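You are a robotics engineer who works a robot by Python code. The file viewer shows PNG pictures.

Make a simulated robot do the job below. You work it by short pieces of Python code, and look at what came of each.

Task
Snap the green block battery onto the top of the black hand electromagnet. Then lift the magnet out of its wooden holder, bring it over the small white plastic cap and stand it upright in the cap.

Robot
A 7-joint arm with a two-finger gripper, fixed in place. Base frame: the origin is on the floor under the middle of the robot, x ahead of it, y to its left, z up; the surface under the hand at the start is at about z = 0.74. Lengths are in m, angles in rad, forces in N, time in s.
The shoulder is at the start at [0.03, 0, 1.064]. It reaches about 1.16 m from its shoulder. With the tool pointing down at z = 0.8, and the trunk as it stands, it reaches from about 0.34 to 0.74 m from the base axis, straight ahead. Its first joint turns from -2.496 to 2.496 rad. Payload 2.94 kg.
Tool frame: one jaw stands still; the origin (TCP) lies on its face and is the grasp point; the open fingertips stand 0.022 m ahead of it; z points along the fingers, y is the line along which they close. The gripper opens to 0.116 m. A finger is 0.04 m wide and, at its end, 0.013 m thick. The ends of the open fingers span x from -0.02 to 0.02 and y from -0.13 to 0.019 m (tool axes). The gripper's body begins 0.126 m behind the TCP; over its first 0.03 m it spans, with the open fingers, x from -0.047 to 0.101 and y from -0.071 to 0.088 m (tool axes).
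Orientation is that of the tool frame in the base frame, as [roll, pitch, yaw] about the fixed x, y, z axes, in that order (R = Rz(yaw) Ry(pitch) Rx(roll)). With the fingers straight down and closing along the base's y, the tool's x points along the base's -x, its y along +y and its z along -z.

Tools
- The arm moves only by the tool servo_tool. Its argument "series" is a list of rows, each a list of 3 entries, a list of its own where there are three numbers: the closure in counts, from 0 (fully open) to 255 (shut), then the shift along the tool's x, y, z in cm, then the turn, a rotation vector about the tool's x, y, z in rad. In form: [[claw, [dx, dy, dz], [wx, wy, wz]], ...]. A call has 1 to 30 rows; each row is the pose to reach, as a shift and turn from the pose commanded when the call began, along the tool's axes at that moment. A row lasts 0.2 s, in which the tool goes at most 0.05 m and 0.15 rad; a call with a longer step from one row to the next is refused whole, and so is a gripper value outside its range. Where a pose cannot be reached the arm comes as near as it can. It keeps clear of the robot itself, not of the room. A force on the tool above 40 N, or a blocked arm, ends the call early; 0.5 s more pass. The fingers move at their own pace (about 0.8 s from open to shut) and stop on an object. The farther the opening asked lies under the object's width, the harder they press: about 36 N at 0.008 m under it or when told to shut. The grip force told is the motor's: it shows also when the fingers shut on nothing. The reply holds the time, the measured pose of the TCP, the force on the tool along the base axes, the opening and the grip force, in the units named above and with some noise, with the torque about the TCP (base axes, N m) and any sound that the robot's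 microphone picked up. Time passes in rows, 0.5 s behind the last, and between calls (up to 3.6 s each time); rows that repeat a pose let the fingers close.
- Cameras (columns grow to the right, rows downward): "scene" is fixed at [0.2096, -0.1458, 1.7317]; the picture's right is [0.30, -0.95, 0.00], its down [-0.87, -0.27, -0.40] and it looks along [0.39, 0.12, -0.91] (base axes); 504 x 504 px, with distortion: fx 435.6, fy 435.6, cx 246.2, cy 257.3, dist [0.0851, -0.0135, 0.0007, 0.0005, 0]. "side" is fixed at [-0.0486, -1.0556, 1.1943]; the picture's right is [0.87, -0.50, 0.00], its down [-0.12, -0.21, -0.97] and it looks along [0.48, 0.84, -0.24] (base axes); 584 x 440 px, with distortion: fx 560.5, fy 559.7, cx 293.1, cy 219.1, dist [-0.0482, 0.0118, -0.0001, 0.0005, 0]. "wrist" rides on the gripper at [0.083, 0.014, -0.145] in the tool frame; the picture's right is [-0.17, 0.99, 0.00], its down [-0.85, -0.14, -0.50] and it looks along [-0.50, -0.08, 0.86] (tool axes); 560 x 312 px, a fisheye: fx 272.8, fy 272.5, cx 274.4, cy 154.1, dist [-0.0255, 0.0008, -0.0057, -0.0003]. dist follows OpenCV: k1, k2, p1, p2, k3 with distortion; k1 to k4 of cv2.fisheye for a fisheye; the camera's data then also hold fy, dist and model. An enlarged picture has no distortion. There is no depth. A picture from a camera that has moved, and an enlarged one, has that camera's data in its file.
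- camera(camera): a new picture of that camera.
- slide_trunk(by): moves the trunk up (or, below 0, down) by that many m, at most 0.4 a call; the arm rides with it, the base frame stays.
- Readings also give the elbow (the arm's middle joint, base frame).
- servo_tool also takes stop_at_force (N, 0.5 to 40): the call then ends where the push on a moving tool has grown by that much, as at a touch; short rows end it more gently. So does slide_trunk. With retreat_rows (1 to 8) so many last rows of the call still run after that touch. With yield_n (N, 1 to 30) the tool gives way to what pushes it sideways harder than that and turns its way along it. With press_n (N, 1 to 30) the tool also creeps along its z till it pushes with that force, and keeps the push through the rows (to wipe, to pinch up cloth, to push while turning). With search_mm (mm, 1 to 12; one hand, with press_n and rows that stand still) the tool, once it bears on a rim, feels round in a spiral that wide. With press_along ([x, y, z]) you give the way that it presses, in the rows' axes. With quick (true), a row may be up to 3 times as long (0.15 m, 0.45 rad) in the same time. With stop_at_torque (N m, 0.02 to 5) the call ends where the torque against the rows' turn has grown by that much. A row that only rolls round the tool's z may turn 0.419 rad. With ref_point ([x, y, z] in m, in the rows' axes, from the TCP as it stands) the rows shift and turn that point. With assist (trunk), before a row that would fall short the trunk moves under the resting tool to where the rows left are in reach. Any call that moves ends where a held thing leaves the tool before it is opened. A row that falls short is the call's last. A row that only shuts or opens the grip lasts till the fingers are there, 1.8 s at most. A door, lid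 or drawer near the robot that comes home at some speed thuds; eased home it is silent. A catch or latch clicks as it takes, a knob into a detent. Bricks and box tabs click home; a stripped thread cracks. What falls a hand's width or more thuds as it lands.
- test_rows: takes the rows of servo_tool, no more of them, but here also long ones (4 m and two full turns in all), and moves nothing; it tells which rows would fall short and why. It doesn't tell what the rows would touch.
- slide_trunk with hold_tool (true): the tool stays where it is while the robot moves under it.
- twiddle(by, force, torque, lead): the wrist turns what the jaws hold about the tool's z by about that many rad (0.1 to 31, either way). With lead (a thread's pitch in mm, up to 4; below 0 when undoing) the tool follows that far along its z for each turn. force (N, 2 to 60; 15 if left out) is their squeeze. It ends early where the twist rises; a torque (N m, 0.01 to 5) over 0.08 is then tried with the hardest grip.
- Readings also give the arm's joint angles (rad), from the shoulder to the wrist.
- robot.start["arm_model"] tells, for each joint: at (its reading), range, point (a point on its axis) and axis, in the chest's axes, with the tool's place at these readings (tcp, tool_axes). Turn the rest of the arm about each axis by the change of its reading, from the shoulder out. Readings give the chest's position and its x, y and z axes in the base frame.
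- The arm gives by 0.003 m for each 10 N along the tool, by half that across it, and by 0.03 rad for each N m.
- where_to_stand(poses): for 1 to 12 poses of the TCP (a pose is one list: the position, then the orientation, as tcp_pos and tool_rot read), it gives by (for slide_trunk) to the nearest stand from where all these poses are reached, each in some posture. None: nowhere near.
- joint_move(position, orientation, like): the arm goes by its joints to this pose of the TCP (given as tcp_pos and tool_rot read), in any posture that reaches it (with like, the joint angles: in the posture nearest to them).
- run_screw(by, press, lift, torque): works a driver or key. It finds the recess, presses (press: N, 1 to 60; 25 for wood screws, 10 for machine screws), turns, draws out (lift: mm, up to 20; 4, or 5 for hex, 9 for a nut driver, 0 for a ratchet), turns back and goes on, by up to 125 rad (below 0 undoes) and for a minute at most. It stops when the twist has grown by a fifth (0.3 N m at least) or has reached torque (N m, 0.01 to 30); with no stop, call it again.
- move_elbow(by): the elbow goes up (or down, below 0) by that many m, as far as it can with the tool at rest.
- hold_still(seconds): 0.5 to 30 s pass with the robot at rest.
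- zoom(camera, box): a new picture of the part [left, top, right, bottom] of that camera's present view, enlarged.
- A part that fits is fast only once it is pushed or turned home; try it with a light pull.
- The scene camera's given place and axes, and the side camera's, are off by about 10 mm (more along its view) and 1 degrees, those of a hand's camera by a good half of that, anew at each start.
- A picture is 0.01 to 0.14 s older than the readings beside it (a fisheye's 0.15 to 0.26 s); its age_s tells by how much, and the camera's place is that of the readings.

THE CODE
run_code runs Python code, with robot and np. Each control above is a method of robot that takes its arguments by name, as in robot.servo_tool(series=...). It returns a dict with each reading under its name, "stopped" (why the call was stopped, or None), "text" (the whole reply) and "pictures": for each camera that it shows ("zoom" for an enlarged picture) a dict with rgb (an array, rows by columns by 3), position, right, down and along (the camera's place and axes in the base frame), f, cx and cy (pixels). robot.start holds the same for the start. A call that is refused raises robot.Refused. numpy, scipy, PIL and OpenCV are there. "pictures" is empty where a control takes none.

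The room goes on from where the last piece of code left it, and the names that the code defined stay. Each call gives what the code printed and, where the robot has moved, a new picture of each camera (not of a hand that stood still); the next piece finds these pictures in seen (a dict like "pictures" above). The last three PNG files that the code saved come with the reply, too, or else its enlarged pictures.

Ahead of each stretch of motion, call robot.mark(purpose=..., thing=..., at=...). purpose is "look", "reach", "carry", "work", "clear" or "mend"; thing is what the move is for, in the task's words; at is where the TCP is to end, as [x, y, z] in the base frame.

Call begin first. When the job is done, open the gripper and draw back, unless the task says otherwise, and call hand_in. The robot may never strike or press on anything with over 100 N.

Request:
begin()

```text
The code runs in /workdir/runs/start0.
time: 0.0
tcp_pos: [0.5876, 0.3465, 1.0973]
tool_rot: [-3.14, 0.0, -3.141]
ft_force: [0.1, 0.2, 0.1]
ft_torque: [0.01, 0.01, 0.0]
width: 0.1159
grasp_force: 0.0
joint angles: [-0.147, 0.349, -0.258, 0.072, 0.253, 0.581, 0.649]
elbow: [0.4071, 0.2109, 1.4257]
trunk travel left (down, up): [-0.242, 0.248]
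chest position: [0.0024, 0.001, 1.1473]
chest axes: [[1.0, -0.0002, -0.002], [0.0002, 1.0, -0.0012], [0.002, 0.0012, 1.0]]
at 0 s; pictures: scene, wrist, side
```

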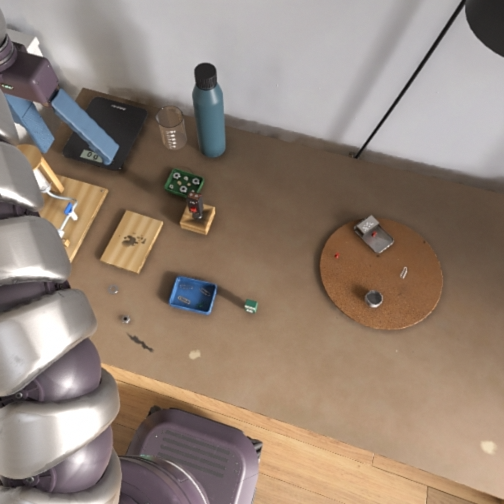

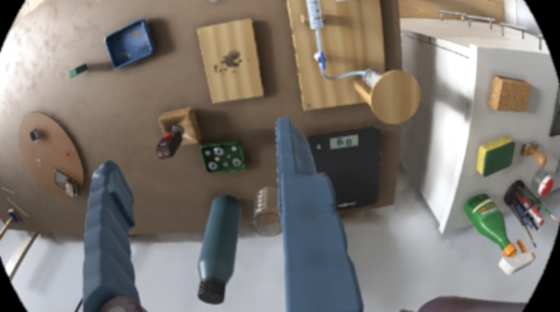

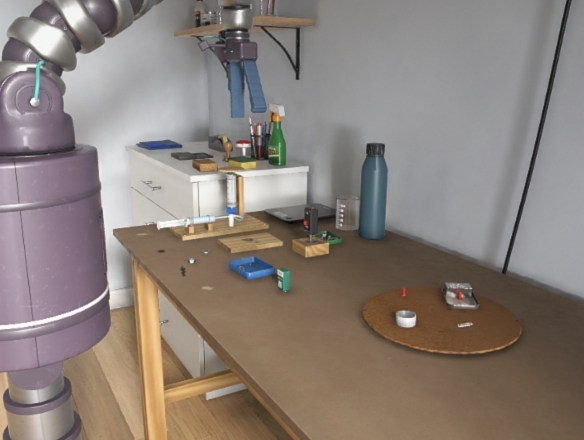

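```python
from PIL import Image
import cv2
print(robot.start.keys())
print(robot.start['arm_model'])
def save(p,name):
    Image.fromarray(p['rgb']).save(name)
Z={}
def zoom(cam,box,name):
    r=robot.zoom(camera=cam,box=box)
    p=r['pictures']['zoom']
    Z[name]=p
    save(p,name+'.png')
    print(name,p['rgb'].shape,{k:v for k,v in p.items() if k!='rgb'})
    return p
zoom('side',[275,190,355,270],'s_mag');
zoom('side',[250,245,320,315],'s_bat');
zoom('side',[370,270,490,350],'s_cap');
```

```text
dict_keys(['stopped', 'text', 'time', 'tcp_pos', 'tool_rot', 'ft_force', 'ft_torque', 'width', 'grasp_force', 'joint angles', 'elbow', 'trunk travel left (down, up)', 'chest position', 'chest axes', 'pictures', 'arm_model'])
{'at': [-0.14713, 0.34854, -0.25831, 0.07208, 0.2536, 0.58085, 0.64891], 'range': [[-2.46091, 2.46091], [-0.41888, 0.64577], [-0.62832, 0.62832], [-0.29671, 0.64577], [-2.86234, 2.86234], [-0.68068, 0.68068], [-3.00197, 3.00197]], 'point': [[0.0278, -0.0013, -0.084], [0.0937, 0.0083, 0.1176], [0.2058, 0.0424, 0.1851], [0.4017, 0.2063, 0.2781], [0.4552, 0.2469, 0.29], [0.5829, 0.3436, 0.2168], [0.5831, 0.3437, 0.1568]], 'axis': [[0.002, 0.0012, -1.0], [-0.44, 2.9676, 0.0027], [0.9957, 0.1492, -1.7281], [-2.1988, 3.191, -0.9914], [0.7847, 0.5949, 0.1742], [-1.812, 2.391, -0.0023], [0.003, 0.0013, -1.0]], 'slides': [False, False, False, False, False, False, False], 'tcp': [0.5837, 0.344, -0.0462], 'tool_axes': [[-1.0, 0.0004, -0.003], [0.0004, 1.0, 0.0013], [0.003, 0.0013, -1.0]]}
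s_mag (443, 584, 3) {'position': array([-0.0486, -1.0556,  1.1943]), 'right': array([ 0.8676, -0.4973,  0.    ]), 'down': array([-0.1218, -0.2126, -0.9695]), 'along': array([ 0.4821,  0.8411, -0.245 ]), 'f': 3097.2, 'cx': 170.9, 'cy': 160.9, 'age_s': 0.065}
s_bat (443, 584, 3) {'position': array([-0.0486, -1.0556,  1.1943]), 'right': array([ 0.8676, -0.4973,  0.    ]), 'down': array([-0.1218, -0.2126, -0.9695]), 'along': array([ 0.4821,  0.8411, -0.245 ]), 'f': 3531.4, 'cx': 343.2, 'cy': -163.3, 'age_s': 0.065}
s_cap (443, 584, 3) {'position': array([-0.0486, -1.0556,  1.1943]), 'right': array([ 0.8676, -0.4973,  0.    ]), 'down': array([-0.1218, -0.2126, -0.9695]), 'along': array([ 0.4821,  0.8411, -0.245 ]), 'f': 2695.3, 'cx': -370.3, 'cy': -219.3, 'age_s': 0.065}
at 0 s; pictures: s_mag.png, s_bat.png, s_cap.png
```

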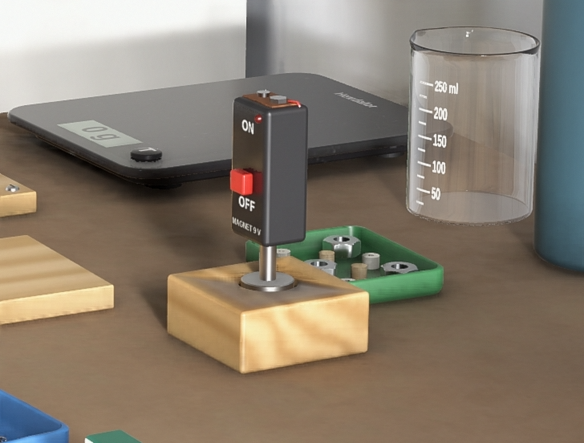

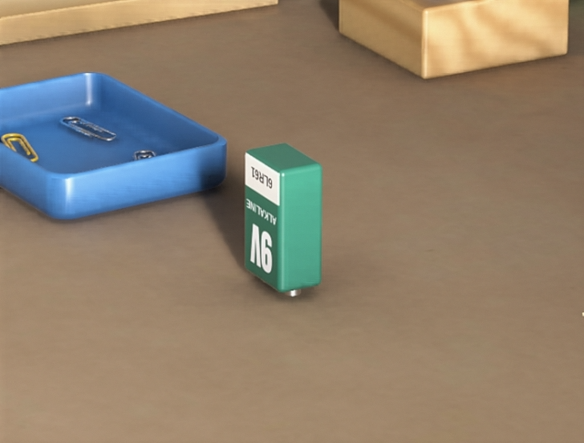

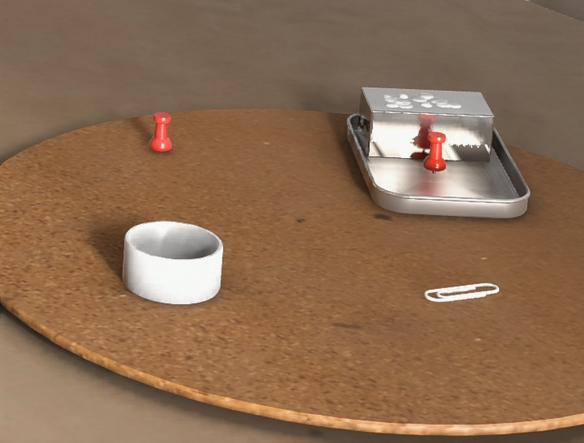

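```python
zoom('scene',[170,185,226,241],'c_mag');
zoom('scene',[225,280,275,330],'c_bat');
zoom('scene',[345,270,401,326],'c_cap');
```

```text
c_mag (504, 504, 3) {'position': array([ 0.2096, -0.1458,  1.7317]), 'right': array([ 0.2983, -0.9545,  0.    ]), 'down': array([-0.8727, -0.2728, -0.4049]), 'along': array([ 0.3864,  0.1208, -0.9144]), 'f': 3926.9, 'cx': 685.3, 'cy': 650.4, 'age_s': 0.118}
c_bat (504, 504, 3) {'position': array([ 0.2096, -0.1458,  1.7317]), 'right': array([ 0.2983, -0.9545,  0.    ]), 'down': array([-0.8727, -0.2728, -0.4049]), 'along': array([ 0.3864,  0.1208, -0.9144]), 'f': 4398.1, 'cx': 213.6, 'cy': -228.7, 'age_s': 0.118}
c_cap (504, 504, 3) {'position': array([ 0.2096, -0.1458,  1.7317]), 'right': array([ 0.2983, -0.9545,  0.    ]), 'down': array([-0.8727, -0.2728, -0.4049]), 'along': array([ 0.3864,  0.1208, -0.9144]), 'f': 3943.8, 'cx': -885.5, 'cy': -113.7, 'age_s': 0.118}
at 0 s; pictures: c_mag.png, c_bat.png, c_cap.png
```

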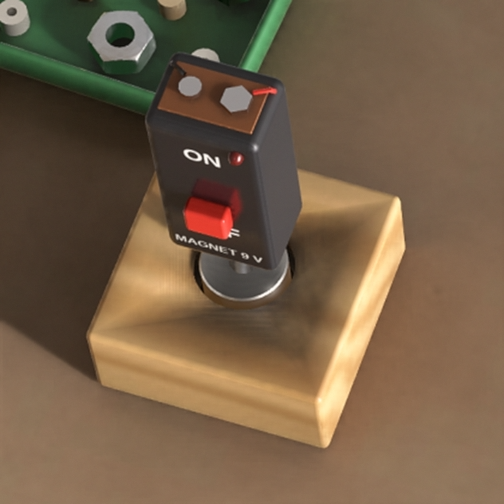

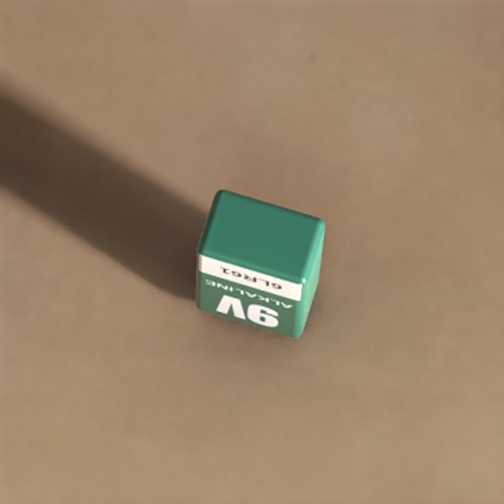

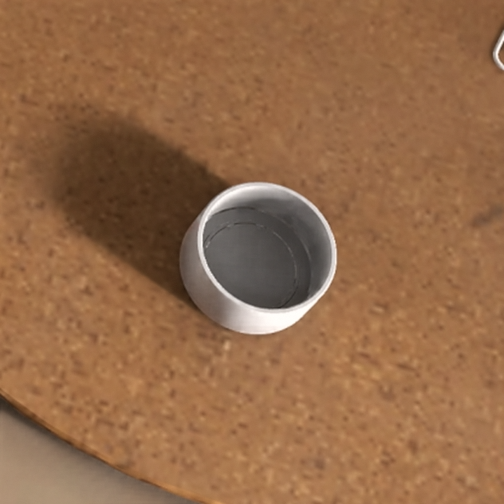

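```python
zoom('side',[300,197,322,219],'s_magtop');
zoom('side',[272,278,296,298],'s_batbot');
zoom('wrist',[145,100,215,170],'w_mag');
```

```text
s_magtop (443, 584, 3) {'position': array([-0.0486, -1.0556,  1.1943]), 'right': array([ 0.8676, -0.4973,  0.    ]), 'down': array([-0.1218, -0.2126, -0.9695]), 'along': array([ 0.4821,  0.8411, -0.245 ]), 'f': 8690.1, 'cx': 14.7, 'cy': 393.3, 'age_s': 0.065}
s_batbot (443, 584, 3) {'position': array([-0.0486, -1.0556,  1.1943]), 'right': array([ 0.8676, -0.4973,  0.    ]), 'down': array([-0.1218, -0.2126, -0.9695]), 'along': array([ 0.4821,  0.8411, -0.245 ]), 'f': 8690.1, 'cx': 433.1, 'cy': -849.8, 'age_s': 0.065}
w_mag (560, 560, 3) {'position': array([0.5055, 0.3609, 1.2435]), 'right': array([ 0.1671,  0.9859, -0.0034]), 'down': array([ 0.8529, -0.1428,  0.5022]), 'along': array([ 0.4946, -0.0869, -0.8647]), 'f': 1846.3, 'cx': 969.5, 'cy': 424.2, 'age_s': 0.225}
at 0 s; pictures: s_magtop.png, s_batbot.png, w_mag.png
```

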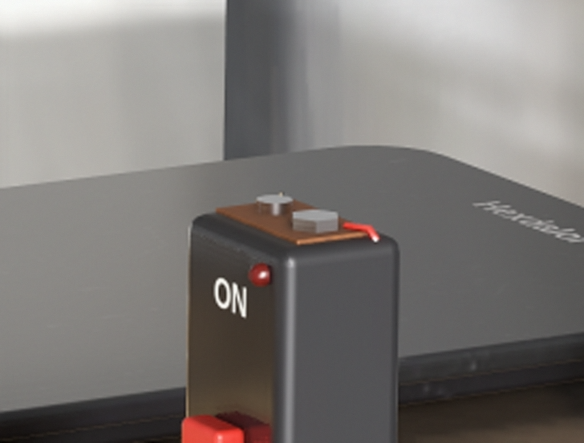

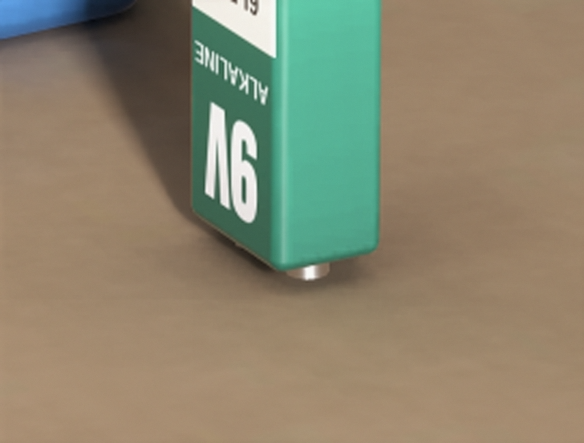

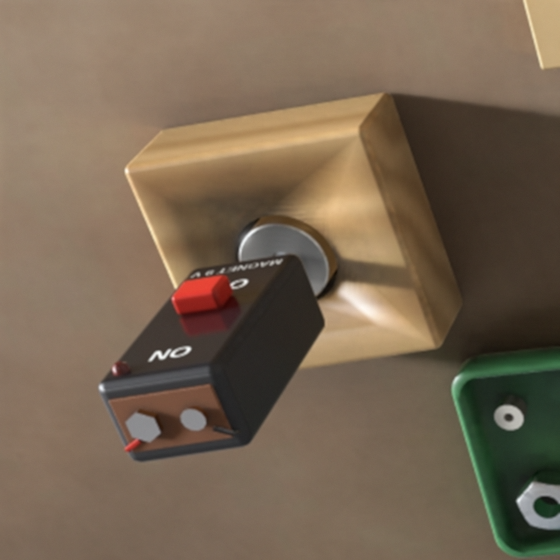

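```python
zoom('side',[190,10,300,125],'s_grip');
zoom('scene',[0,40,130,170],'c_grip');
zoom('wrist',[55,45,105,95],'w_bat');
for k,v in robot.start['pictures'].items(): print(k,{a:b for a,b in v.items() if a!='rgb'})
```

```text
s_grip (443, 584, 3) {'position': array([-0.0486, -1.0556,  1.1943]), 'right': array([ 0.8676, -0.4973,  0.    ]), 'down': array([-0.1218, -0.2126, -0.9695]), 'along': array([ 0.4821,  0.8411, -0.245 ]), 'f': 2124.8, 'cx': 475.9, 'cy': 800.5, 'age_s': 0.065}
c_grip (504, 504, 3) {'position': array([ 0.2096, -0.1458,  1.7317]), 'right': array([ 0.2983, -0.9545,  0.    ]), 'down': array([-0.8727, -0.2728, -0.4049]), 'along': array([ 0.3864,  0.1208, -0.9144]), 'f': 1725.6, 'cx': 951.9, 'cy': 841.1, 'age_s': 0.118}
w_bat (560, 560, 3) {'position': array([0.5055, 0.3609, 1.2435]), 'right': array([ 0.1671,  0.9859, -0.0034]), 'down': array([ 0.8529, -0.1428,  0.5022]), 'along': array([ 0.4946, -0.0869, -0.8647]), 'f': 1280.5, 'cx': 1508.2, 'cy': 821.1, 'age_s': 0.225}
scene {'position': array([ 0.2096, -0.1458,  1.7317]), 'right': array([ 0.2983, -0.9545,  0.    ]), 'down': array([-0.8727, -0.2728, -0.4049]), 'along': array([ 0.3864,  0.1208, -0.9144]), 'f': 435.6, 'cx': 246.2, 'cy': 257.3, 'fy': 435.6, 'dist': array([ 0.0851, -0.0135,  0.0007,  0.0005,  0.    ]), 'model': 'radial', 'age_s': 0.118}
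wrist {'position': array([0.5055, 0.3609, 1.2435]), 'right': array([ 0.1671,  0.9859, -0.0034]), 'down': array([ 0.8529, -0.1428,  0.5022]), 'along': array([ 0.4946, -0.0869, -0.8647]), 'f': 272.8, 'cx': 274.4, 'cy': 154.1, 'fy': 272.5, 'dist': array([-0.0255,  0.0008, -0.0057, -0.0003]), 'model': 'fisheye', 'age_s': 0.225}
side {'position': array([-0.0486, -1.0556,  1.1943]), 'right': array([ 0.8676, -0.4973,  0.    ]), 'down': array([-0.1218, -0.2126, -0.9695]), 'along': array([ 0.4821,  0.8411, -0.245 ]), 'f': 560.5, 'cx': 293.1, 'cy': 219.1, 'fy': 559.7, 'dist': array([-0.0482,  0.0118, -0.0001,  0.0005,  0.    ]), 'model': 'radial', 'age_s': 0.065}
at 0 s; pictures: s_grip.png, c_grip.png, w_bat.png
```

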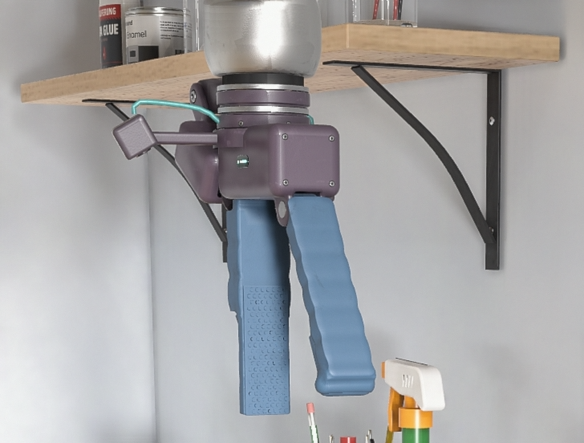

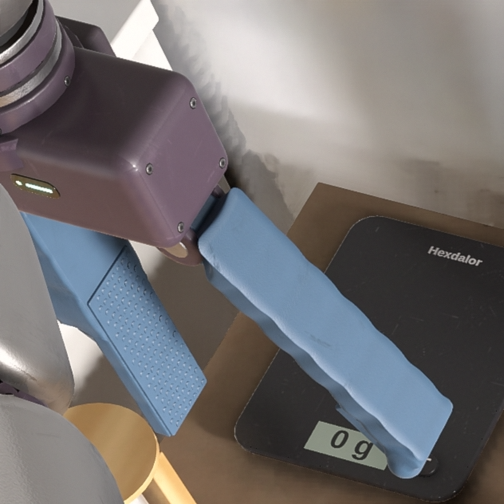

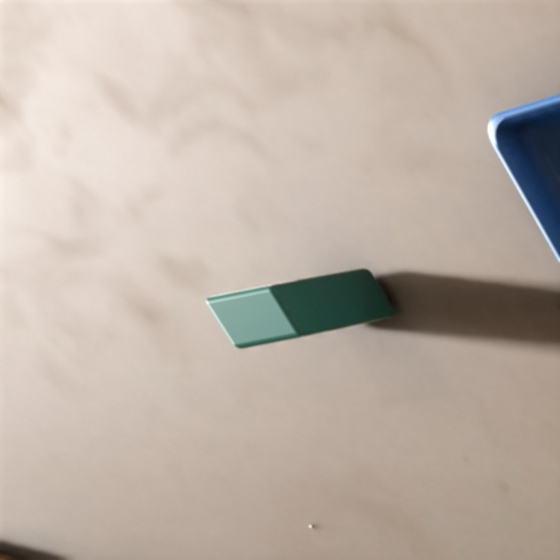

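```python
from scipy.spatial.transform import Rotation as Rot
from scipy.optimize import least_squares
def camR(p):
    M=np.array([p['right'],p['down'],p['along']]).T
    u,s,vt=np.linalg.svd(M); return u@vt
def ray(p,uv):
    d=camR(p)@np.array([(uv[0]-p['cx'])/p['f'],(uv[1]-p['cy'])/p['f'],1]); return np.array(p['position']),d/np.linalg.norm(d)
def tri(obs):
    A=np.zeros((3,3));b=np.zeros(3);rs=[]
    for n,uv in obs:
        o,d=ray(Z[n],uv);P=np.eye(3)-np.outer(d,d);A+=P;b+=P@o;rs.append((o,P))
    x=np.linalg.solve(A,b)
    return x.round(4),[round(np.linalg.norm(P@(x-o))*1000,1) for o,P in rs]
print('hex',tri([('s_magtop',(315,216)),('c_mag',(236,98)),('w_mag',(142,428))]))
print('rnd',tri([('s_magtop',(275,200)),('c_mag',(190,85)),('w_mag',(193,420))]))
print('bat',tri([('s_bat',(283,157)),('c_bat',(262,234)),('w_bat',(252,317))]))
print('cap',tri([('s_cap',(173,240)),('c_cap',(267,247))]))
print('tip-x',tri([('s_grip',(246,415)),('c_grip',(171,435))]))
print('tip+x',tri([('s_grip',(290,412)),('c_grip',(207,381))]))
print('pivot',tri([('s_grip',(282,210)),('c_grip',(176,249))]))
zoom('wrist',[15,105,85,205],'w_cap');
zoom('wrist',[255,100,345,190],'w_fix');
zoom('wrist',[70,150,160,240],'w_mov');
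```

```text
hex (array([0.6881, 0.1281, 0.8696]), [np.float64(2.8), np.float64(3.9), np.float64(3.0)])
rnd (array([0.6881, 0.1408, 0.8698]), [np.float64(2.8), np.float64(4.0), np.float64(3.1)])
bat (array([ 0.5008, -0.0632,  0.7948]), [np.float64(3.7), np.float64(2.7), np.float64(2.7)])
cap (array([ 0.6065, -0.3303,  0.7721]), [np.float64(0.2), np.float64(0.2)])
tip-x (array([0.5651, 0.3367, 1.0915]), [np.float64(1.5), np.float64(1.5)])
tip+x (array([0.5973, 0.3343, 1.0925]), [np.float64(0.9), np.float64(0.9)])
pivot (array([0.5659, 0.2717, 1.229 ]), [np.float64(1.3), np.float64(1.3)])
w_cap (560, 560, 3) {'position': array([0.5055, 0.3609, 1.2435]), 'right': array([ 0.1671,  0.9859, -0.0034]), 'down': array([ 0.8529, -0.1428,  0.5022]), 'along': array([ 0.4946, -0.0869, -0.8647]), 'f': 825.2, 'cx': 1260.0, 'cy': 275.3, 'age_s': 0.225}
w_fix (560, 560, 3) {'position': array([0.5055, 0.3609, 1.2435]), 'right': array([ 0.1671,  0.9859, -0.0034]), 'down': array([ 0.8529, -0.1428,  0.5022]), 'along': array([ 0.4946, -0.0869, -0.8647]), 'f': 1634.9, 'cx': 119.1, 'cy': 337.4, 'age_s': 0.225}
w_mov (560, 560, 3) {'position': array([0.5055, 0.3609, 1.2435]), 'right': array([ 0.1671,  0.9859, -0.0034]), 'down': array([ 0.8529, -0.1428,  0.5022]), 'along': array([ 0.4946, -0.0869, -0.8647]), 'f': 1006.3, 'cx': 1010.9, 'cy': 76.8, 'age_s': 0.225}
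at 0 s; pictures: w_cap.png, w_fix.png, w_mov.png
```

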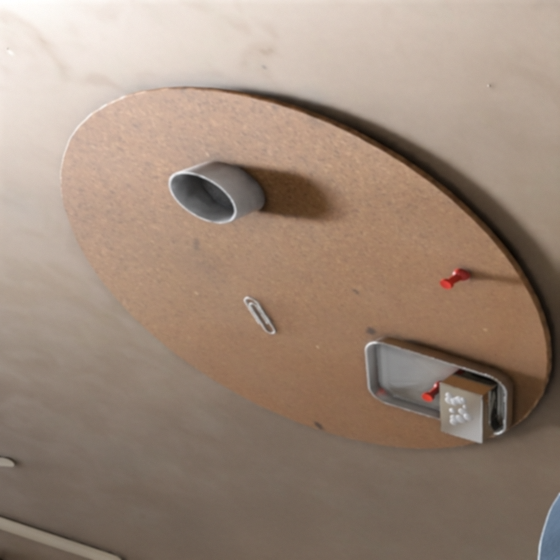

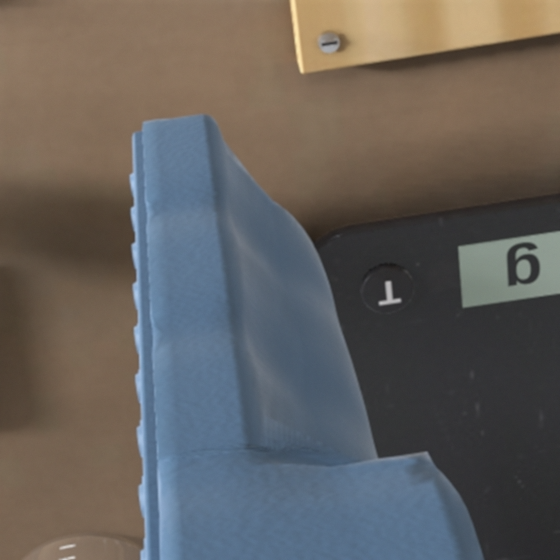

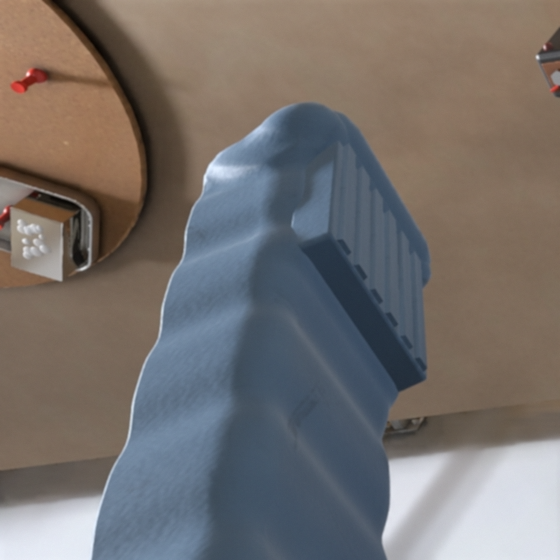

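```python
def zoom(cam,box,name,pr=False):
    r=robot.zoom(camera=cam,box=[float(b) for b in box])
    p=r['pictures']['zoom']; p['cam']=cam; p['st']=STATE
    Z[name]=p
    save(p,name+'.png')
    if pr: print(r['text'])
    return p
STATE=0
for n in Z:
    Z[n]['cam']={'s':'side','c':'scene','w':'wrist'}[n[0]]; Z[n]['st']=0
for i in range(3):
    r=robot.camera(camera='wrist'); print(r['text']); print({k:v for k,v in r['pictures']['wrist'].items() if k in('position','along','right')})
zoom('wrist',[95,10,165,80],'w0_blue',True)
zoom('wrist',[190,125,255,190],'w0_green')
zoom('wrist',[185,12,280,107],'w0_board')
zoom('wrist',[295,120,390,215],'w0_scale')
zoom('wrist',[175,240,245,310],'w0_bottle')
zoom('wrist',[280,10,385,115],'w0_syr')
def sheet(names,out,cols=3):
    ims=[Z[n]['rgb'] for n in names]
    h=max(i.shape[0] for i in ims);w=600
    rows=(len(ims)+cols-1)//cols
    S=np.zeros((rows*600,cols*w,3),np.uint8)
    for k,i in enumerate(ims): S[(k//cols)*600:(k//cols)*600+i.shape[0],(k%cols)*w:(k%cols)*w+i.shape[1]]=i
    Image.fromarray(S).save(out)
zoom('scene',[155,155,215,215],'c_green')
save(Z['w0_green'],'a.png');save(Z['w0_scale'],'b.png')
```

```text
taken
{'position': array([0.5055, 0.3609, 1.2435]), 'right': array([ 0.1671,  0.9859, -0.0034]), 'along': array([ 0.4946, -0.0869, -0.8647])}
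taken
{'position': array([0.5055, 0.3609, 1.2435]), 'right': array([ 0.1671,  0.9859, -0.0034]), 'along': array([ 0.4946, -0.0869, -0.8647])}
taken
{'position': array([0.5055, 0.3609, 1.2435]), 'right': array([ 0.1671,  0.9859, -0.0034]), 'along': array([ 0.4946, -0.0869, -0.8647])}
4.37 times; it has an f, cx and cy of its own
at 0 s; pictures: c_green.png, a.png, b.png
```

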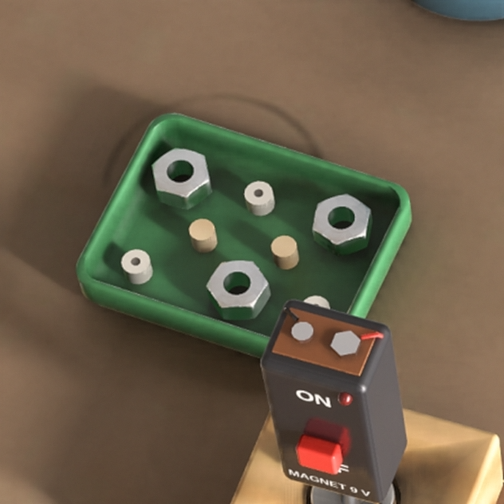

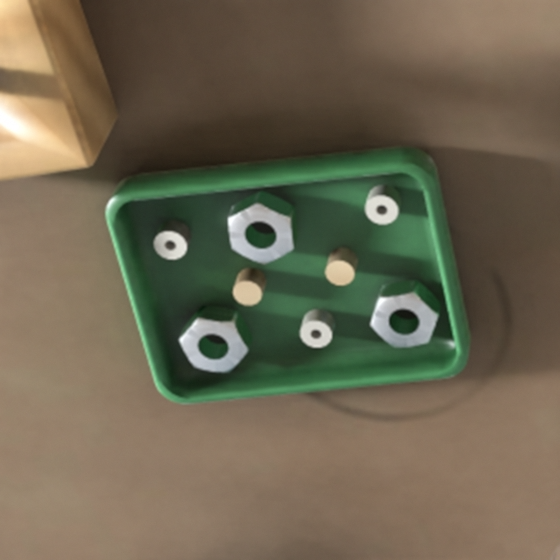

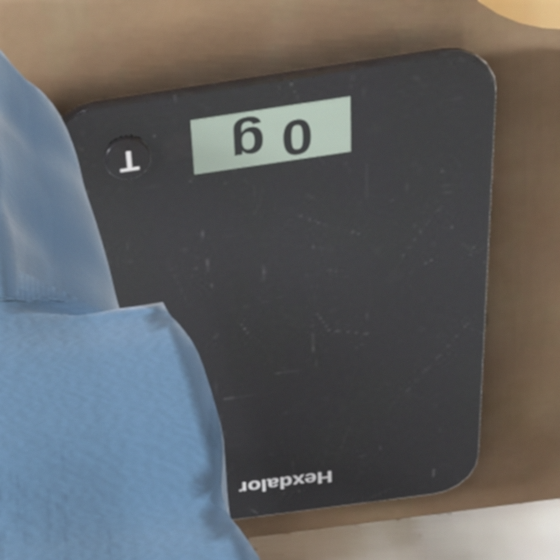

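```python
zoom('scene',[315,205,435,325],'c_mat')
zoom('scene',[90,200,175,285],'c_board')
save(Z['w0_board'],'a.png')
```

```text
at 0 s; pictures: c_mat.png, c_board.png, a.png
```

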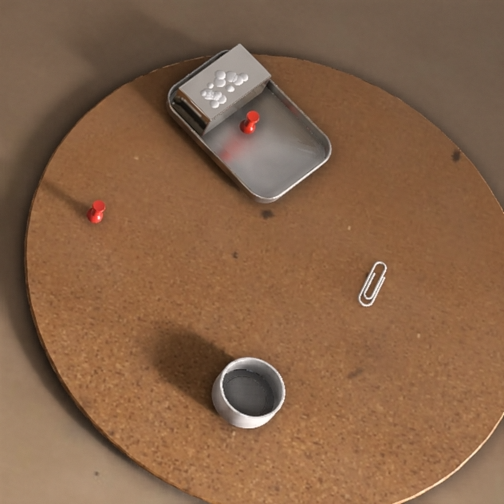

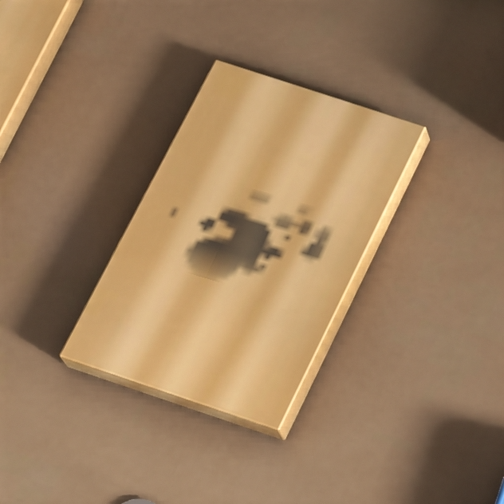

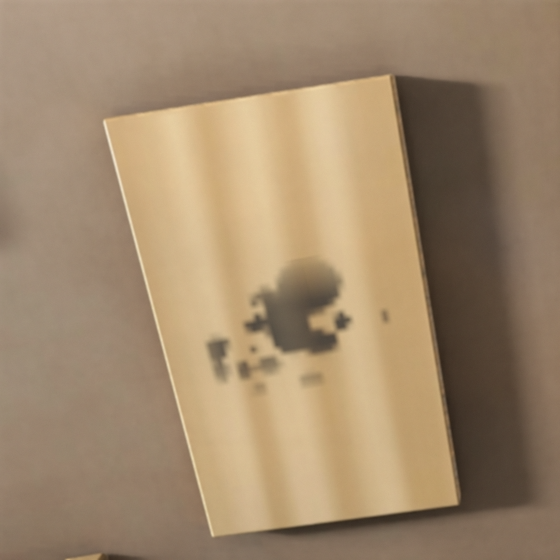

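```python
zoom('side',[180,215,300,295],'s_board')
zoom('side',[220,85,275,125],'s_tip')
zoom('scene',[15,105,70,160],'c_tip')
```

```text
at 0 s; pictures: s_board.png, s_tip.png, c_tip.png
```

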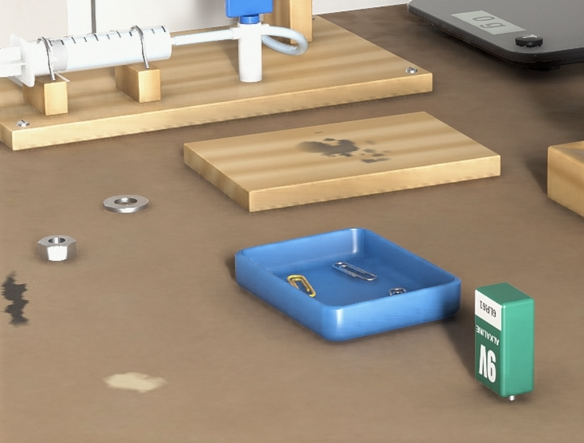

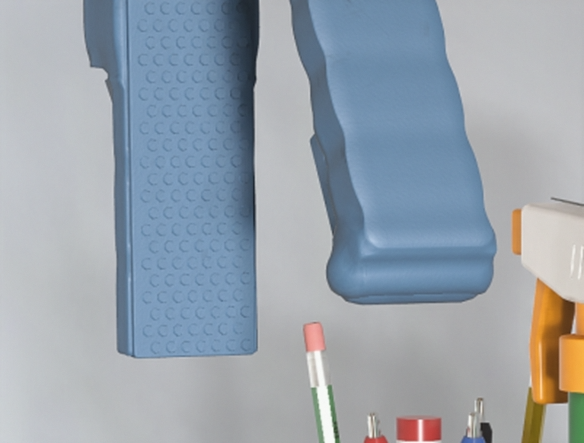

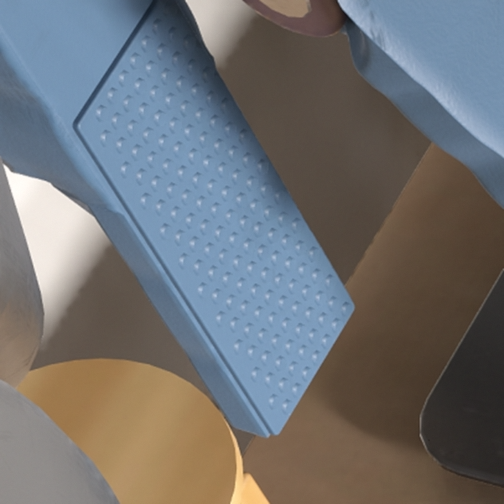

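```python
ST={0:dict(p=np.array(robot.start['tcp_pos']),R=Rot.from_euler('xyz',robot.start['tool_rot']).as_matrix())}
OBS={}
def ob(name,*l):
    OBS.setdefault(name,{})
    for n,uv in l: OBS[name][n]=uv
ob('hex',('s_magtop',(315,215.5)),('c_mag',(236,98)),('w_mag',(142.5,428)))
ob('rnd',('s_magtop',(275,199.5)),('c_mag',(190,85)),('w_mag',(193,420)))
ob('bat',('s_bat',(283,156.5)),('c_bat',(262,234)),('w_bat',(252,317)))
ob('cap',('s_cap',(173,240)),('c_cap',(267,247)),('w_cap',(202,197)))
ob('pin1',('s_cap',(162,115)),('c_mat',(99,205)),('w_cap',(446,284)))
ob('pin2',('s_cap',(436,135)),('c_mat',(253,117)),('w_cap',(427,398)))
ob('clip',('s_cap',(462,292)),('c_mat',(373,284)),('w_cap',(260,315)))
ob('spot1',('s_cap',(382,217)),('c_mat',(267,214)),('w_cap',(371,331)))
ob('b1',('s_board',(184,144)),('c_board',(61,355)),('w0_board',(391,75)))
ob('b2',('s_board',(249,192)),('c_board',(279,431)),('w0_board',(104,121)))
ob('b3',('s_board',(500,156)),('c_board',(426,128)),('w0_board',(212,536)))
ob('b4',('s_board',(423,111)),('c_board',(217,60)),('w0_board',(457,505)))
ob('n1',('c_green',(180,171)),('w0_green',(404,321)),('s_mag',(341,240)))
ob('n2',('c_green',(341,217)),('w0_green',(212,347)),('s_mag',(399,266)))
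ob('n3',('c_green',(237,284)),('w0_green',(261,235)))
ob('w1',('c_green',(135,261)),('w0_green',(382,209)))
ob('w2',('c_green',(259,193)),('w0_green',(316,334)),('s_mag',(371,255)))
ob('lcd1',('c_grip',(317,421)),('w0_scale',(351,152)),('s_mag',(100,120)))
ob('lcd2',('c_grip',(299,451)),('w0_scale',(350.5,96.5)),('s_mag',(56,123)))
ob('screw',('w_fix',(330,43)),('s_board',(412,69)))
ob('h1',('s_mag',(168,275)),('c_mag',(89,337)),('w_mag',(361,126)))
ob('h2',('s_mag',(242,311)),('c_mag',(321,401)),('w_mag',(126,170)))
ob('h3',('s_mag',(368,292)),('c_mag',(400,198)))
ob('T_a',('s_tip',(135,357)),('c_tip',(277,434)),('w_fix',(133,134)))
ob('T_b',('s_tip',(255,354)),('c_tip',(354,308)))
def BA(pr=True):
    names=[n for n in OBS if len(OBS[n])>=2]
    sts=sorted({Z[i]['st'] for n in names for i in OBS[n]})
    x0=[np.zeros(18),np.zeros(6*len(sts))]
    for n in names:
        if n in PTS: x=PTS[n]
        elif n.startswith('T_'):
            s=Z[list(OBS[n])[0]]['st']
            x=tri([(i,uv) for i,uv in OBS[n].items() if Z[i]['st']==s])[0]; x=ST[s]['R'].T@(x-ST[s]['p'])
        else: x=tri(list(OBS[n].items()))[0]
        x0.append(x)
    x0=np.concatenate(x0); o=18+6*len(sts)
    used=sorted({i for n in names for i in OBS[n]})
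    def unpack(x):
        cal={'scene':x[0:6],'side':x[6:12],'wrist':x[12:18]}
        sd={s:x[18+6*k:24+6*k] for k,s in enumerate(sts)}
        P={n:x[o+3*k:o+3*k+3] for k,n in enumerate(names)}
        return cal,sd,P
    def res(x,det=None):
        cal,sd,P=unpack(x); r=[]
        for c,(sp,sr) in {'scene':(.01,.015),'side':(.01,.015),'wrist':(.005,.008)}.items(): r+=list(cal[c][:3]/sp)+list(cal[c][3:]/sr)
        for s in sts: r+=list(sd[s][:3]/SP)+list(sd[s][3:]/SR)
        cp={i:campose(Z[i],cal,sd) for i in used}
        tp={s:toolpose(s,sd) for s in sts}
        for n in names:
            for i,uv in OBS[n].items():
                p=Z[i];X=P[n]
                if n.startswith('T_'):
                    t,R=tp[p['st']];X=t+R@X
                t,R=cp[i];q=R.T@(X-t)
                e=np.array([p['f']*q[0]/q[2]+p['cx']-uv[0],p['f']*q[1]/q[2]+p['cy']-uv[1]])
                r+=list(e/max(1.0,p['f']/5000))
                if det is not None: det.setdefault(n,[]).append((i,e.round(1).tolist()))
        a,b=P['T_a'],P['T_b']
        r+=[(a[0]+b[0])/.0004,a[1]/.0005,b[1]/.0005,(a[2]-b[2])/.0003,(a[2]-.022)/.004]
        zs=np.array([P[k][2] for k in('b1','b2','b3','b4')]); r+=list((zs-zs.mean())/.0003)
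        r+=EXTRA(P)
        return np.array(r)
    s=least_squares(res,x0,x_scale=1e-3,loss='soft_l1',f_scale=2)
    cal,sd,P=unpack(s.x);CAL.update(cal);SD.update(sd);PTS.update(P)
    det={};res(s.x,det)
    cov=np.linalg.inv(s.jac.T@s.jac);sg=np.sqrt(np.diag(cov))
    print('cost',s.cost)
    for c in cal: print(c,(cal[c]*1000).round(1))
    for k in sd: print('st',k,(sd[k]*1000).round(1))
    if pr:
        for k,n in enumerate(names):
            if pr is True or n in pr: print(n,P[n].round(4),(sg[o+3*k:o+3*k+3]*1000).round(1),det[n])
SP=.0003;SR=.001
EXTRA=lambda P:[]
CAL={};SD={};PTS={}
def toolpose(s,sd=None):
    sd=SD if sd is None else sd
    d=sd.get(s,np.zeros(6))
    return ST[s]['p']+d[:3],Rot.from_rotvec(d[3:]).as_matrix()@ST[s]['R']
def campose(p,cal=None,sd=None):
    cal=CAL if cal is None else cal; sd=SD if sd is None else sd
    if 'R' not in p: p['R']=camR(p)
    R=p['R'];c=cal[p['cam']]
    t=np.array(p['position'])+R@c[:3];R=R@Rot.from_rotvec(c[3:]).as_matrix()
    if p['cam']=='wrist':
        d=sd.get(p['st'],np.zeros(6));D=Rot.from_rotvec(d[3:]).as_matrix();p0=ST[p['st']]['p']
        t=p0+d[:3]+D@(t-p0);R=D@R
    return t,R
def cray(n,uv):
    p=Z[n];t,R=campose(p);d=R@np.array([(uv[0]-p['cx'])/p['f'],(uv[1]-p['cy'])/p['f'],1]);return t,d/np.linalg.norm(d)
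def onz(n,uv,z):
    t,d=cray(n,uv);return t+d*(z-t[2])/d[2]
def ctri(*obs):
    A=np.zeros((3,3));b=np.zeros(3);rs=[]
    for n,uv in obs:
        o,d=cray(n,uv);P=np.eye(3)-np.outer(d,d);A+=P;b+=P@o;rs.append((o,P))
    x=np.linalg.solve(A,b)
    return x.round(4),[round(float(np.linalg.norm(P@(x-o)))*1000,1) for o,P in rs]
def proj(n,X):
    p=Z[n];t,R=campose(p);q=(np.atleast_2d(X)-t)@R
    return np.c_[p['f']*q[:,0]/q[:,2]+p['cx'],p['f']*q[:,1]/q[:,2]+p['cy']]
BA()
```

```text
cost 38.32338842029251
scene [-12.2   0.9  -7.5  -4.6  15.1  -1.7]
side [  4.6  -1.2   3.5 -10.8  -0.4  -5.3]
wrist [-5.1 -4.8 -3.6 -2.9  4.3  3. ]
st 0 [ 0.  -0.  -0.   0.1 -0.   0. ]
hex [0.6882 0.1228 0.8592] [1.5 1.7 3.7] [('s_magtop', [-0.0, -0.6]), ('c_mag', [0.4, 0.1]), ('w_mag', [0.3, -0.2])]
rnd [0.6882 0.1356 0.8591] [1.4 1.7 3.7] [('s_magtop', [-0.3, -0.3]), ('c_mag', [0.2, 0.3]), ('w_mag', [0.2, 0.2])]
bat [ 0.4983 -0.0702  0.7865] [2.3 2.8 3.9] [('s_bat', [-0.0, -0.7]), ('c_bat', [0.2, 0.7]), ('w_bat', [0.5, 0.4])]
cap [ 0.6046 -0.3395  0.7669] [3.4 4.3 4.4] [('s_cap', [-0.6, 0.0]), ('c_cap', [0.4, -0.1]), ('w_cap', [0.3, 0.1])]
pin1 [ 0.6899 -0.234   0.7638] [3.  3.7 4.3] [('s_cap', [-0.2, 0.2]), ('c_mat', [0.1, -0.1]), ('w_cap', [-0.1, 0.3])]
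pin2 [ 0.7737 -0.3093  0.7651] [3.5 4.2 4.5] [('s_cap', [0.1, -0.1]), ('c_mat', [0.1, -0.8]), ('w_cap', [-0.2, -1.4])]
clip [ 0.6963 -0.3992  0.749 ] [3.7 4.6 4.6] [('s_cap', [-0.3, 0.1]), ('c_mat', [0.5, -0.6]), ('w_cap', [0.0, -0.3])]
spot1 [ 0.7221 -0.3321  0.7481] [3.5 4.3 4.5] [('s_cap', [0.1, -0.1]), ('c_mat', [0.1, -0.2]), ('w_cap', [0.1, -0.6])]
b1 [0.5054 0.3155 0.7507] [1.3 1.5 4. ] [('s_board', [0.3, 0.1]), ('c_board', [-0.9, 0.8]), ('w0_board', [-0.2, 0.6])]
b2 [0.502  0.2168 0.7507] [1.4 1.6 4. ] [('s_board', [0.5, 0.4]), ('c_board', [0.2, -1.2]), ('w0_board', [-0.1, -1.1])]
b3 [0.6502 0.2112 0.7506] [1.5 1.6 4. ] [('s_board', [-0.2, -0.3]), ('c_board', [-0.2, -0.2]), ('w0_board', [-0.4, 0.2])]
b4 [0.6538 0.3096 0.7508] [1.3 1.5 4. ] [('s_board', [1.5, 0.2]), ('c_board', [-0.2, 0.3]), ('w0_board', [0.2, -0.5])]
n1 [0.7923 0.2266 0.7499] [1.8 1.8 4.1] [('c_green', [-0.1, 0.5]), ('w0_green', [0.2, 0.1]), ('s_mag', [0.6, -0.4])]
n2 [0.7911 0.1717 0.7507] [1.9 1.9 4.1] [('c_green', [0.1, 0.4]), ('w0_green', [0.2, -0.0]), ('s_mag', [0.4, -0.5])]
n3 [0.7586 0.1947 0.7499] [1.8 1.8 4.1] [('c_green', [0.2, -0.5]), ('w0_green', [-0.0, -0.5])]
w1 [0.7573 0.2288 0.7484] [1.7 1.7 4.2] [('c_green', [-0.2, 0.5]), ('w0_green', [0.0, 0.4])]
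w2 [0.7934 0.2006 0.7481] [1.9 1.9 4.1] [('c_green', [-0.4, -0.1]), ('w0_green', [-0.3, 0.1]), ('s_mag', [0.2, 0.3])]
lcd1 [0.7892 0.4879 0.7559] [1.9 2.  4.3] [('c_grip', [2.0, -0.6]), ('w0_scale', [0.2, 0.6]), ('s_mag', [-5.6, 0.5])]
lcd2 [0.7634 0.4875 0.7577] [1.8 1.9 4.3] [('c_grip', [3.3, -2.8]), ('w0_scale', [0.3, -1.2]), ('s_mag', [-0.4, -0.2])]
screw [0.6879 0.3932 0.7518] [1.4 1.5 4.2] [('w_fix', [-0.0, 0.1]), ('s_board', [-0.2, 0.1])]
h1 [0.6531 0.1628 0.7678] [1.5 1.7 4. ] [('s_mag', [-0.4, 1.0]), ('c_mag', [-1.1, 0.6]), ('w_mag', [-0.6, 1.8])]
h2 [0.6538 0.0949 0.7683] [1.7 2.  4. ] [('s_mag', [0.9, 2.0]), ('c_mag', [-1.8, -0.9]), ('w_mag', [-1.2, -0.2])]
h3 [0.7213 0.0942 0.7684] [1.9 2.1 4. ] [('s_mag', [0.2, -0.1]), ('c_mag', [-0.1, 0.1])]
T_a [0.0164 0.0001 0.0235] [0.3 0.4 3.2] [('s_tip', [1.1, -0.0]), ('c_tip', [0.1, 0.5]), ('w_fix', [0.2, -0.1])]
T_b [-0.0164 -0.      0.0238] [0.3 0.4 3.2] [('s_tip', [-1.1, -0.6]), ('c_tip', [0.3, -0.4])]
at 0 s; pictures: none, as the robot has not moved
```

```python
del OBS['lcd1'],OBS['lcd2']
BA(pr=['hex','rnd','bat','cap','T_a'])
def crop(n,box,s=4,out='crop.png',pts=None,lines=None):
    im=Z[n]['rgb'][box[1]:box[3],box[0]:box[2]]
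    im=cv2.resize(im,None,fx=s,fy=s,interpolation=cv2.INTER_CUBIC).copy()
    f=lambda p:(int(round(((p[0]-box[0]+.5)*s-.5)*16)),int(round(((p[1]-box[1]+.5)*s-.5)*16)))
    st=20 if s<6 else 10
    for u in range((box[0]//st+1)*st,box[2],st):
        x=f((u,0))[0]//16;cv2.line(im,(x,0),(x,8),(255,255,0),1);cv2.putText(im,str(u),(x-12,20),0,.38,(255,255,0),1)
    for v in range((box[1]//st+1)*st,box[3],st):
        y=f((0,v))[1]//16;cv2.line(im,(0,y),(8,y),(255,255,0),1);cv2.putText(im,str(v),(10,y+4),0,.38,(255,255,0),1)
    if pts is not None:
        for p in pts: cv2.circle(im,f(p),40,(255,0,255),1,cv2.LINE_AA,4)
    if lines is not None:
        for a,b in lines: cv2.line(im,f(a),f(b),(255,0,255),1,cv2.LINE_AA,4)
    Image.fromarray(im).save(out)
from scipy.ndimage import map_coordinates,gaussian_filter
def edge(n,a,b,w=4,N=25):
    im=gaussian_filter(Z[n]['rgb'].astype(float),(.7,.7,0));a=np.array(a,float);b=np.array(b,float)
    d=(b-a)/np.linalg.norm(b-a);nn=np.array([-d[1],d[0]]);s=np.arange(-w,w+.01,.1);ts=np.linspace(0,1,N);off=[]
    for t in ts:
        q=a+(b-a)*t+s[:,None]*nn
        v=np.stack([map_coordinates(im[...,c],[q[:,1],q[:,0]],order=3,prefilter=False) for c in range(3)],1)
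        g=np.linalg.norm(np.gradient(v,axis=0),axis=1);off.append(s[g.argmax()])
    off=np.array(off)
    c=least_squares(lambda c:c[0]+c[1]*ts-off,[np.median(off),0],loss='cauchy',f_scale=.3).x
    return a+c[0]*nn,b+(c[0]+c[1])*nn,np.median(abs(c[0]+c[1]*ts-off))
def head(n,a,b,z,w=4):
    a,b,e=edge(n,a,b,w);A=onz(n,a,z);B=onz(n,b,z);d=B-A
    print(n,'deg',round(np.degrees(np.arctan2(d[1],d[0])),2),A.round(4),B.round(4),round(e,2))
head('c_bat',(203,255.5),(298,280),.7845)
head('c_bat',(203,272),(298,296.5),.773)
head('c_bat',(228,191),(316,213),.7865)
head('c_bat',(199,246),(215,197),.7865)
head('c_mag',(162,108),(245,133),.856)
head('c_mag',(182,62),(262,85),.856)
head('w_mag',(115,400),(204,385),.856)
crop('c_bat',[180,175,340,350],5,'a.png')
crop('c_mag',[135,40,310,280],4,'b.png')
crop('s_mag',[200,75,340,310],4,'c.png')
print(robot.where_to_stand(poses=[[.498,-.057,.78,np.pi,0,np.pi],[.688,.143,.93,np.pi,0,np.pi],[.688,.145,.85,np.pi,0,np.pi],[.605,-.325,.85,np.pi,0,np.pi],[.605,-.325,.92,np.pi,0,np.pi]])['text'])
```

```text
cost 19.184632201717214
scene [-10.4   0.7  -7.7  -5.   13.5  -2.2]
side [  4.   -1.5   3.8 -10.9   0.   -5.4]
wrist [-5.  -4.7 -3.6 -2.4  4.   2.8]
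st 0 [ 0.  -0.  -0.   0.1 -0.   0. ]
hex [0.688  0.1228 0.8592] [1.5 1.7 3.7] [('s_magtop', [-0.1, -0.4]), ('c_mag', [0.3, 0.0]), ('w_mag', [0.2, -0.1])]
rnd [0.6881 0.1355 0.8592] [1.4 1.7 3.7] [('s_magtop', [-0.4, -0.1]), ('c_mag', [0.1, 0.2]), ('w_mag', [0.1, 0.3])]
bat [ 0.4982 -0.0704  0.7866] [2.3 2.8 3.9] [('s_bat', [0.3, -0.4]), ('c_bat', [-0.1, 0.7]), ('w_bat', [0.2, 0.5])]
cap [ 0.6045 -0.3395  0.7672] [3.4 4.3 4.4] [('s_cap', [-0.2, -0.1]), ('c_cap', [0.2, 0.1]), ('w_cap', [0.2, 0.2])]
T_a [0.0164 0.0001 0.0236] [0.3 0.4 3.2] [('s_tip', [1.2, -0.0]), ('c_tip', [0.1, 0.5]), ('w_fix', [0.2, -0.2])]
c_bat deg -90.05 [ 0.4902 -0.059   0.7845] [ 0.4902 -0.0812  0.7845] 0.06
c_bat deg -89.99 [ 0.4898 -0.0592  0.773 ] [ 0.4898 -0.0816  0.773 ] 0.05
c_bat deg -90.0 [ 0.5059 -0.0601  0.7865] [ 0.5059 -0.0807  0.7865] 0.04
c_bat deg 1.49 [ 0.4914 -0.0577  0.7865] [ 0.5036 -0.0574  0.7865] 0.25
c_mag deg -90.0 [0.6807 0.1411 0.856 ] [0.6807 0.118  0.856 ] 0.06
c_mag deg -90.0 [0.6959 0.141  0.856 ] [0.6959 0.1187 0.856 ] 0.05
w_mag deg 90.04 [0.6806 0.1174 0.856 ] [0.6806 0.14   0.856 ] 0.05
by: 0.0
at 0 s; pictures: scene, wrist, side, a.png, b.png, c.png
```

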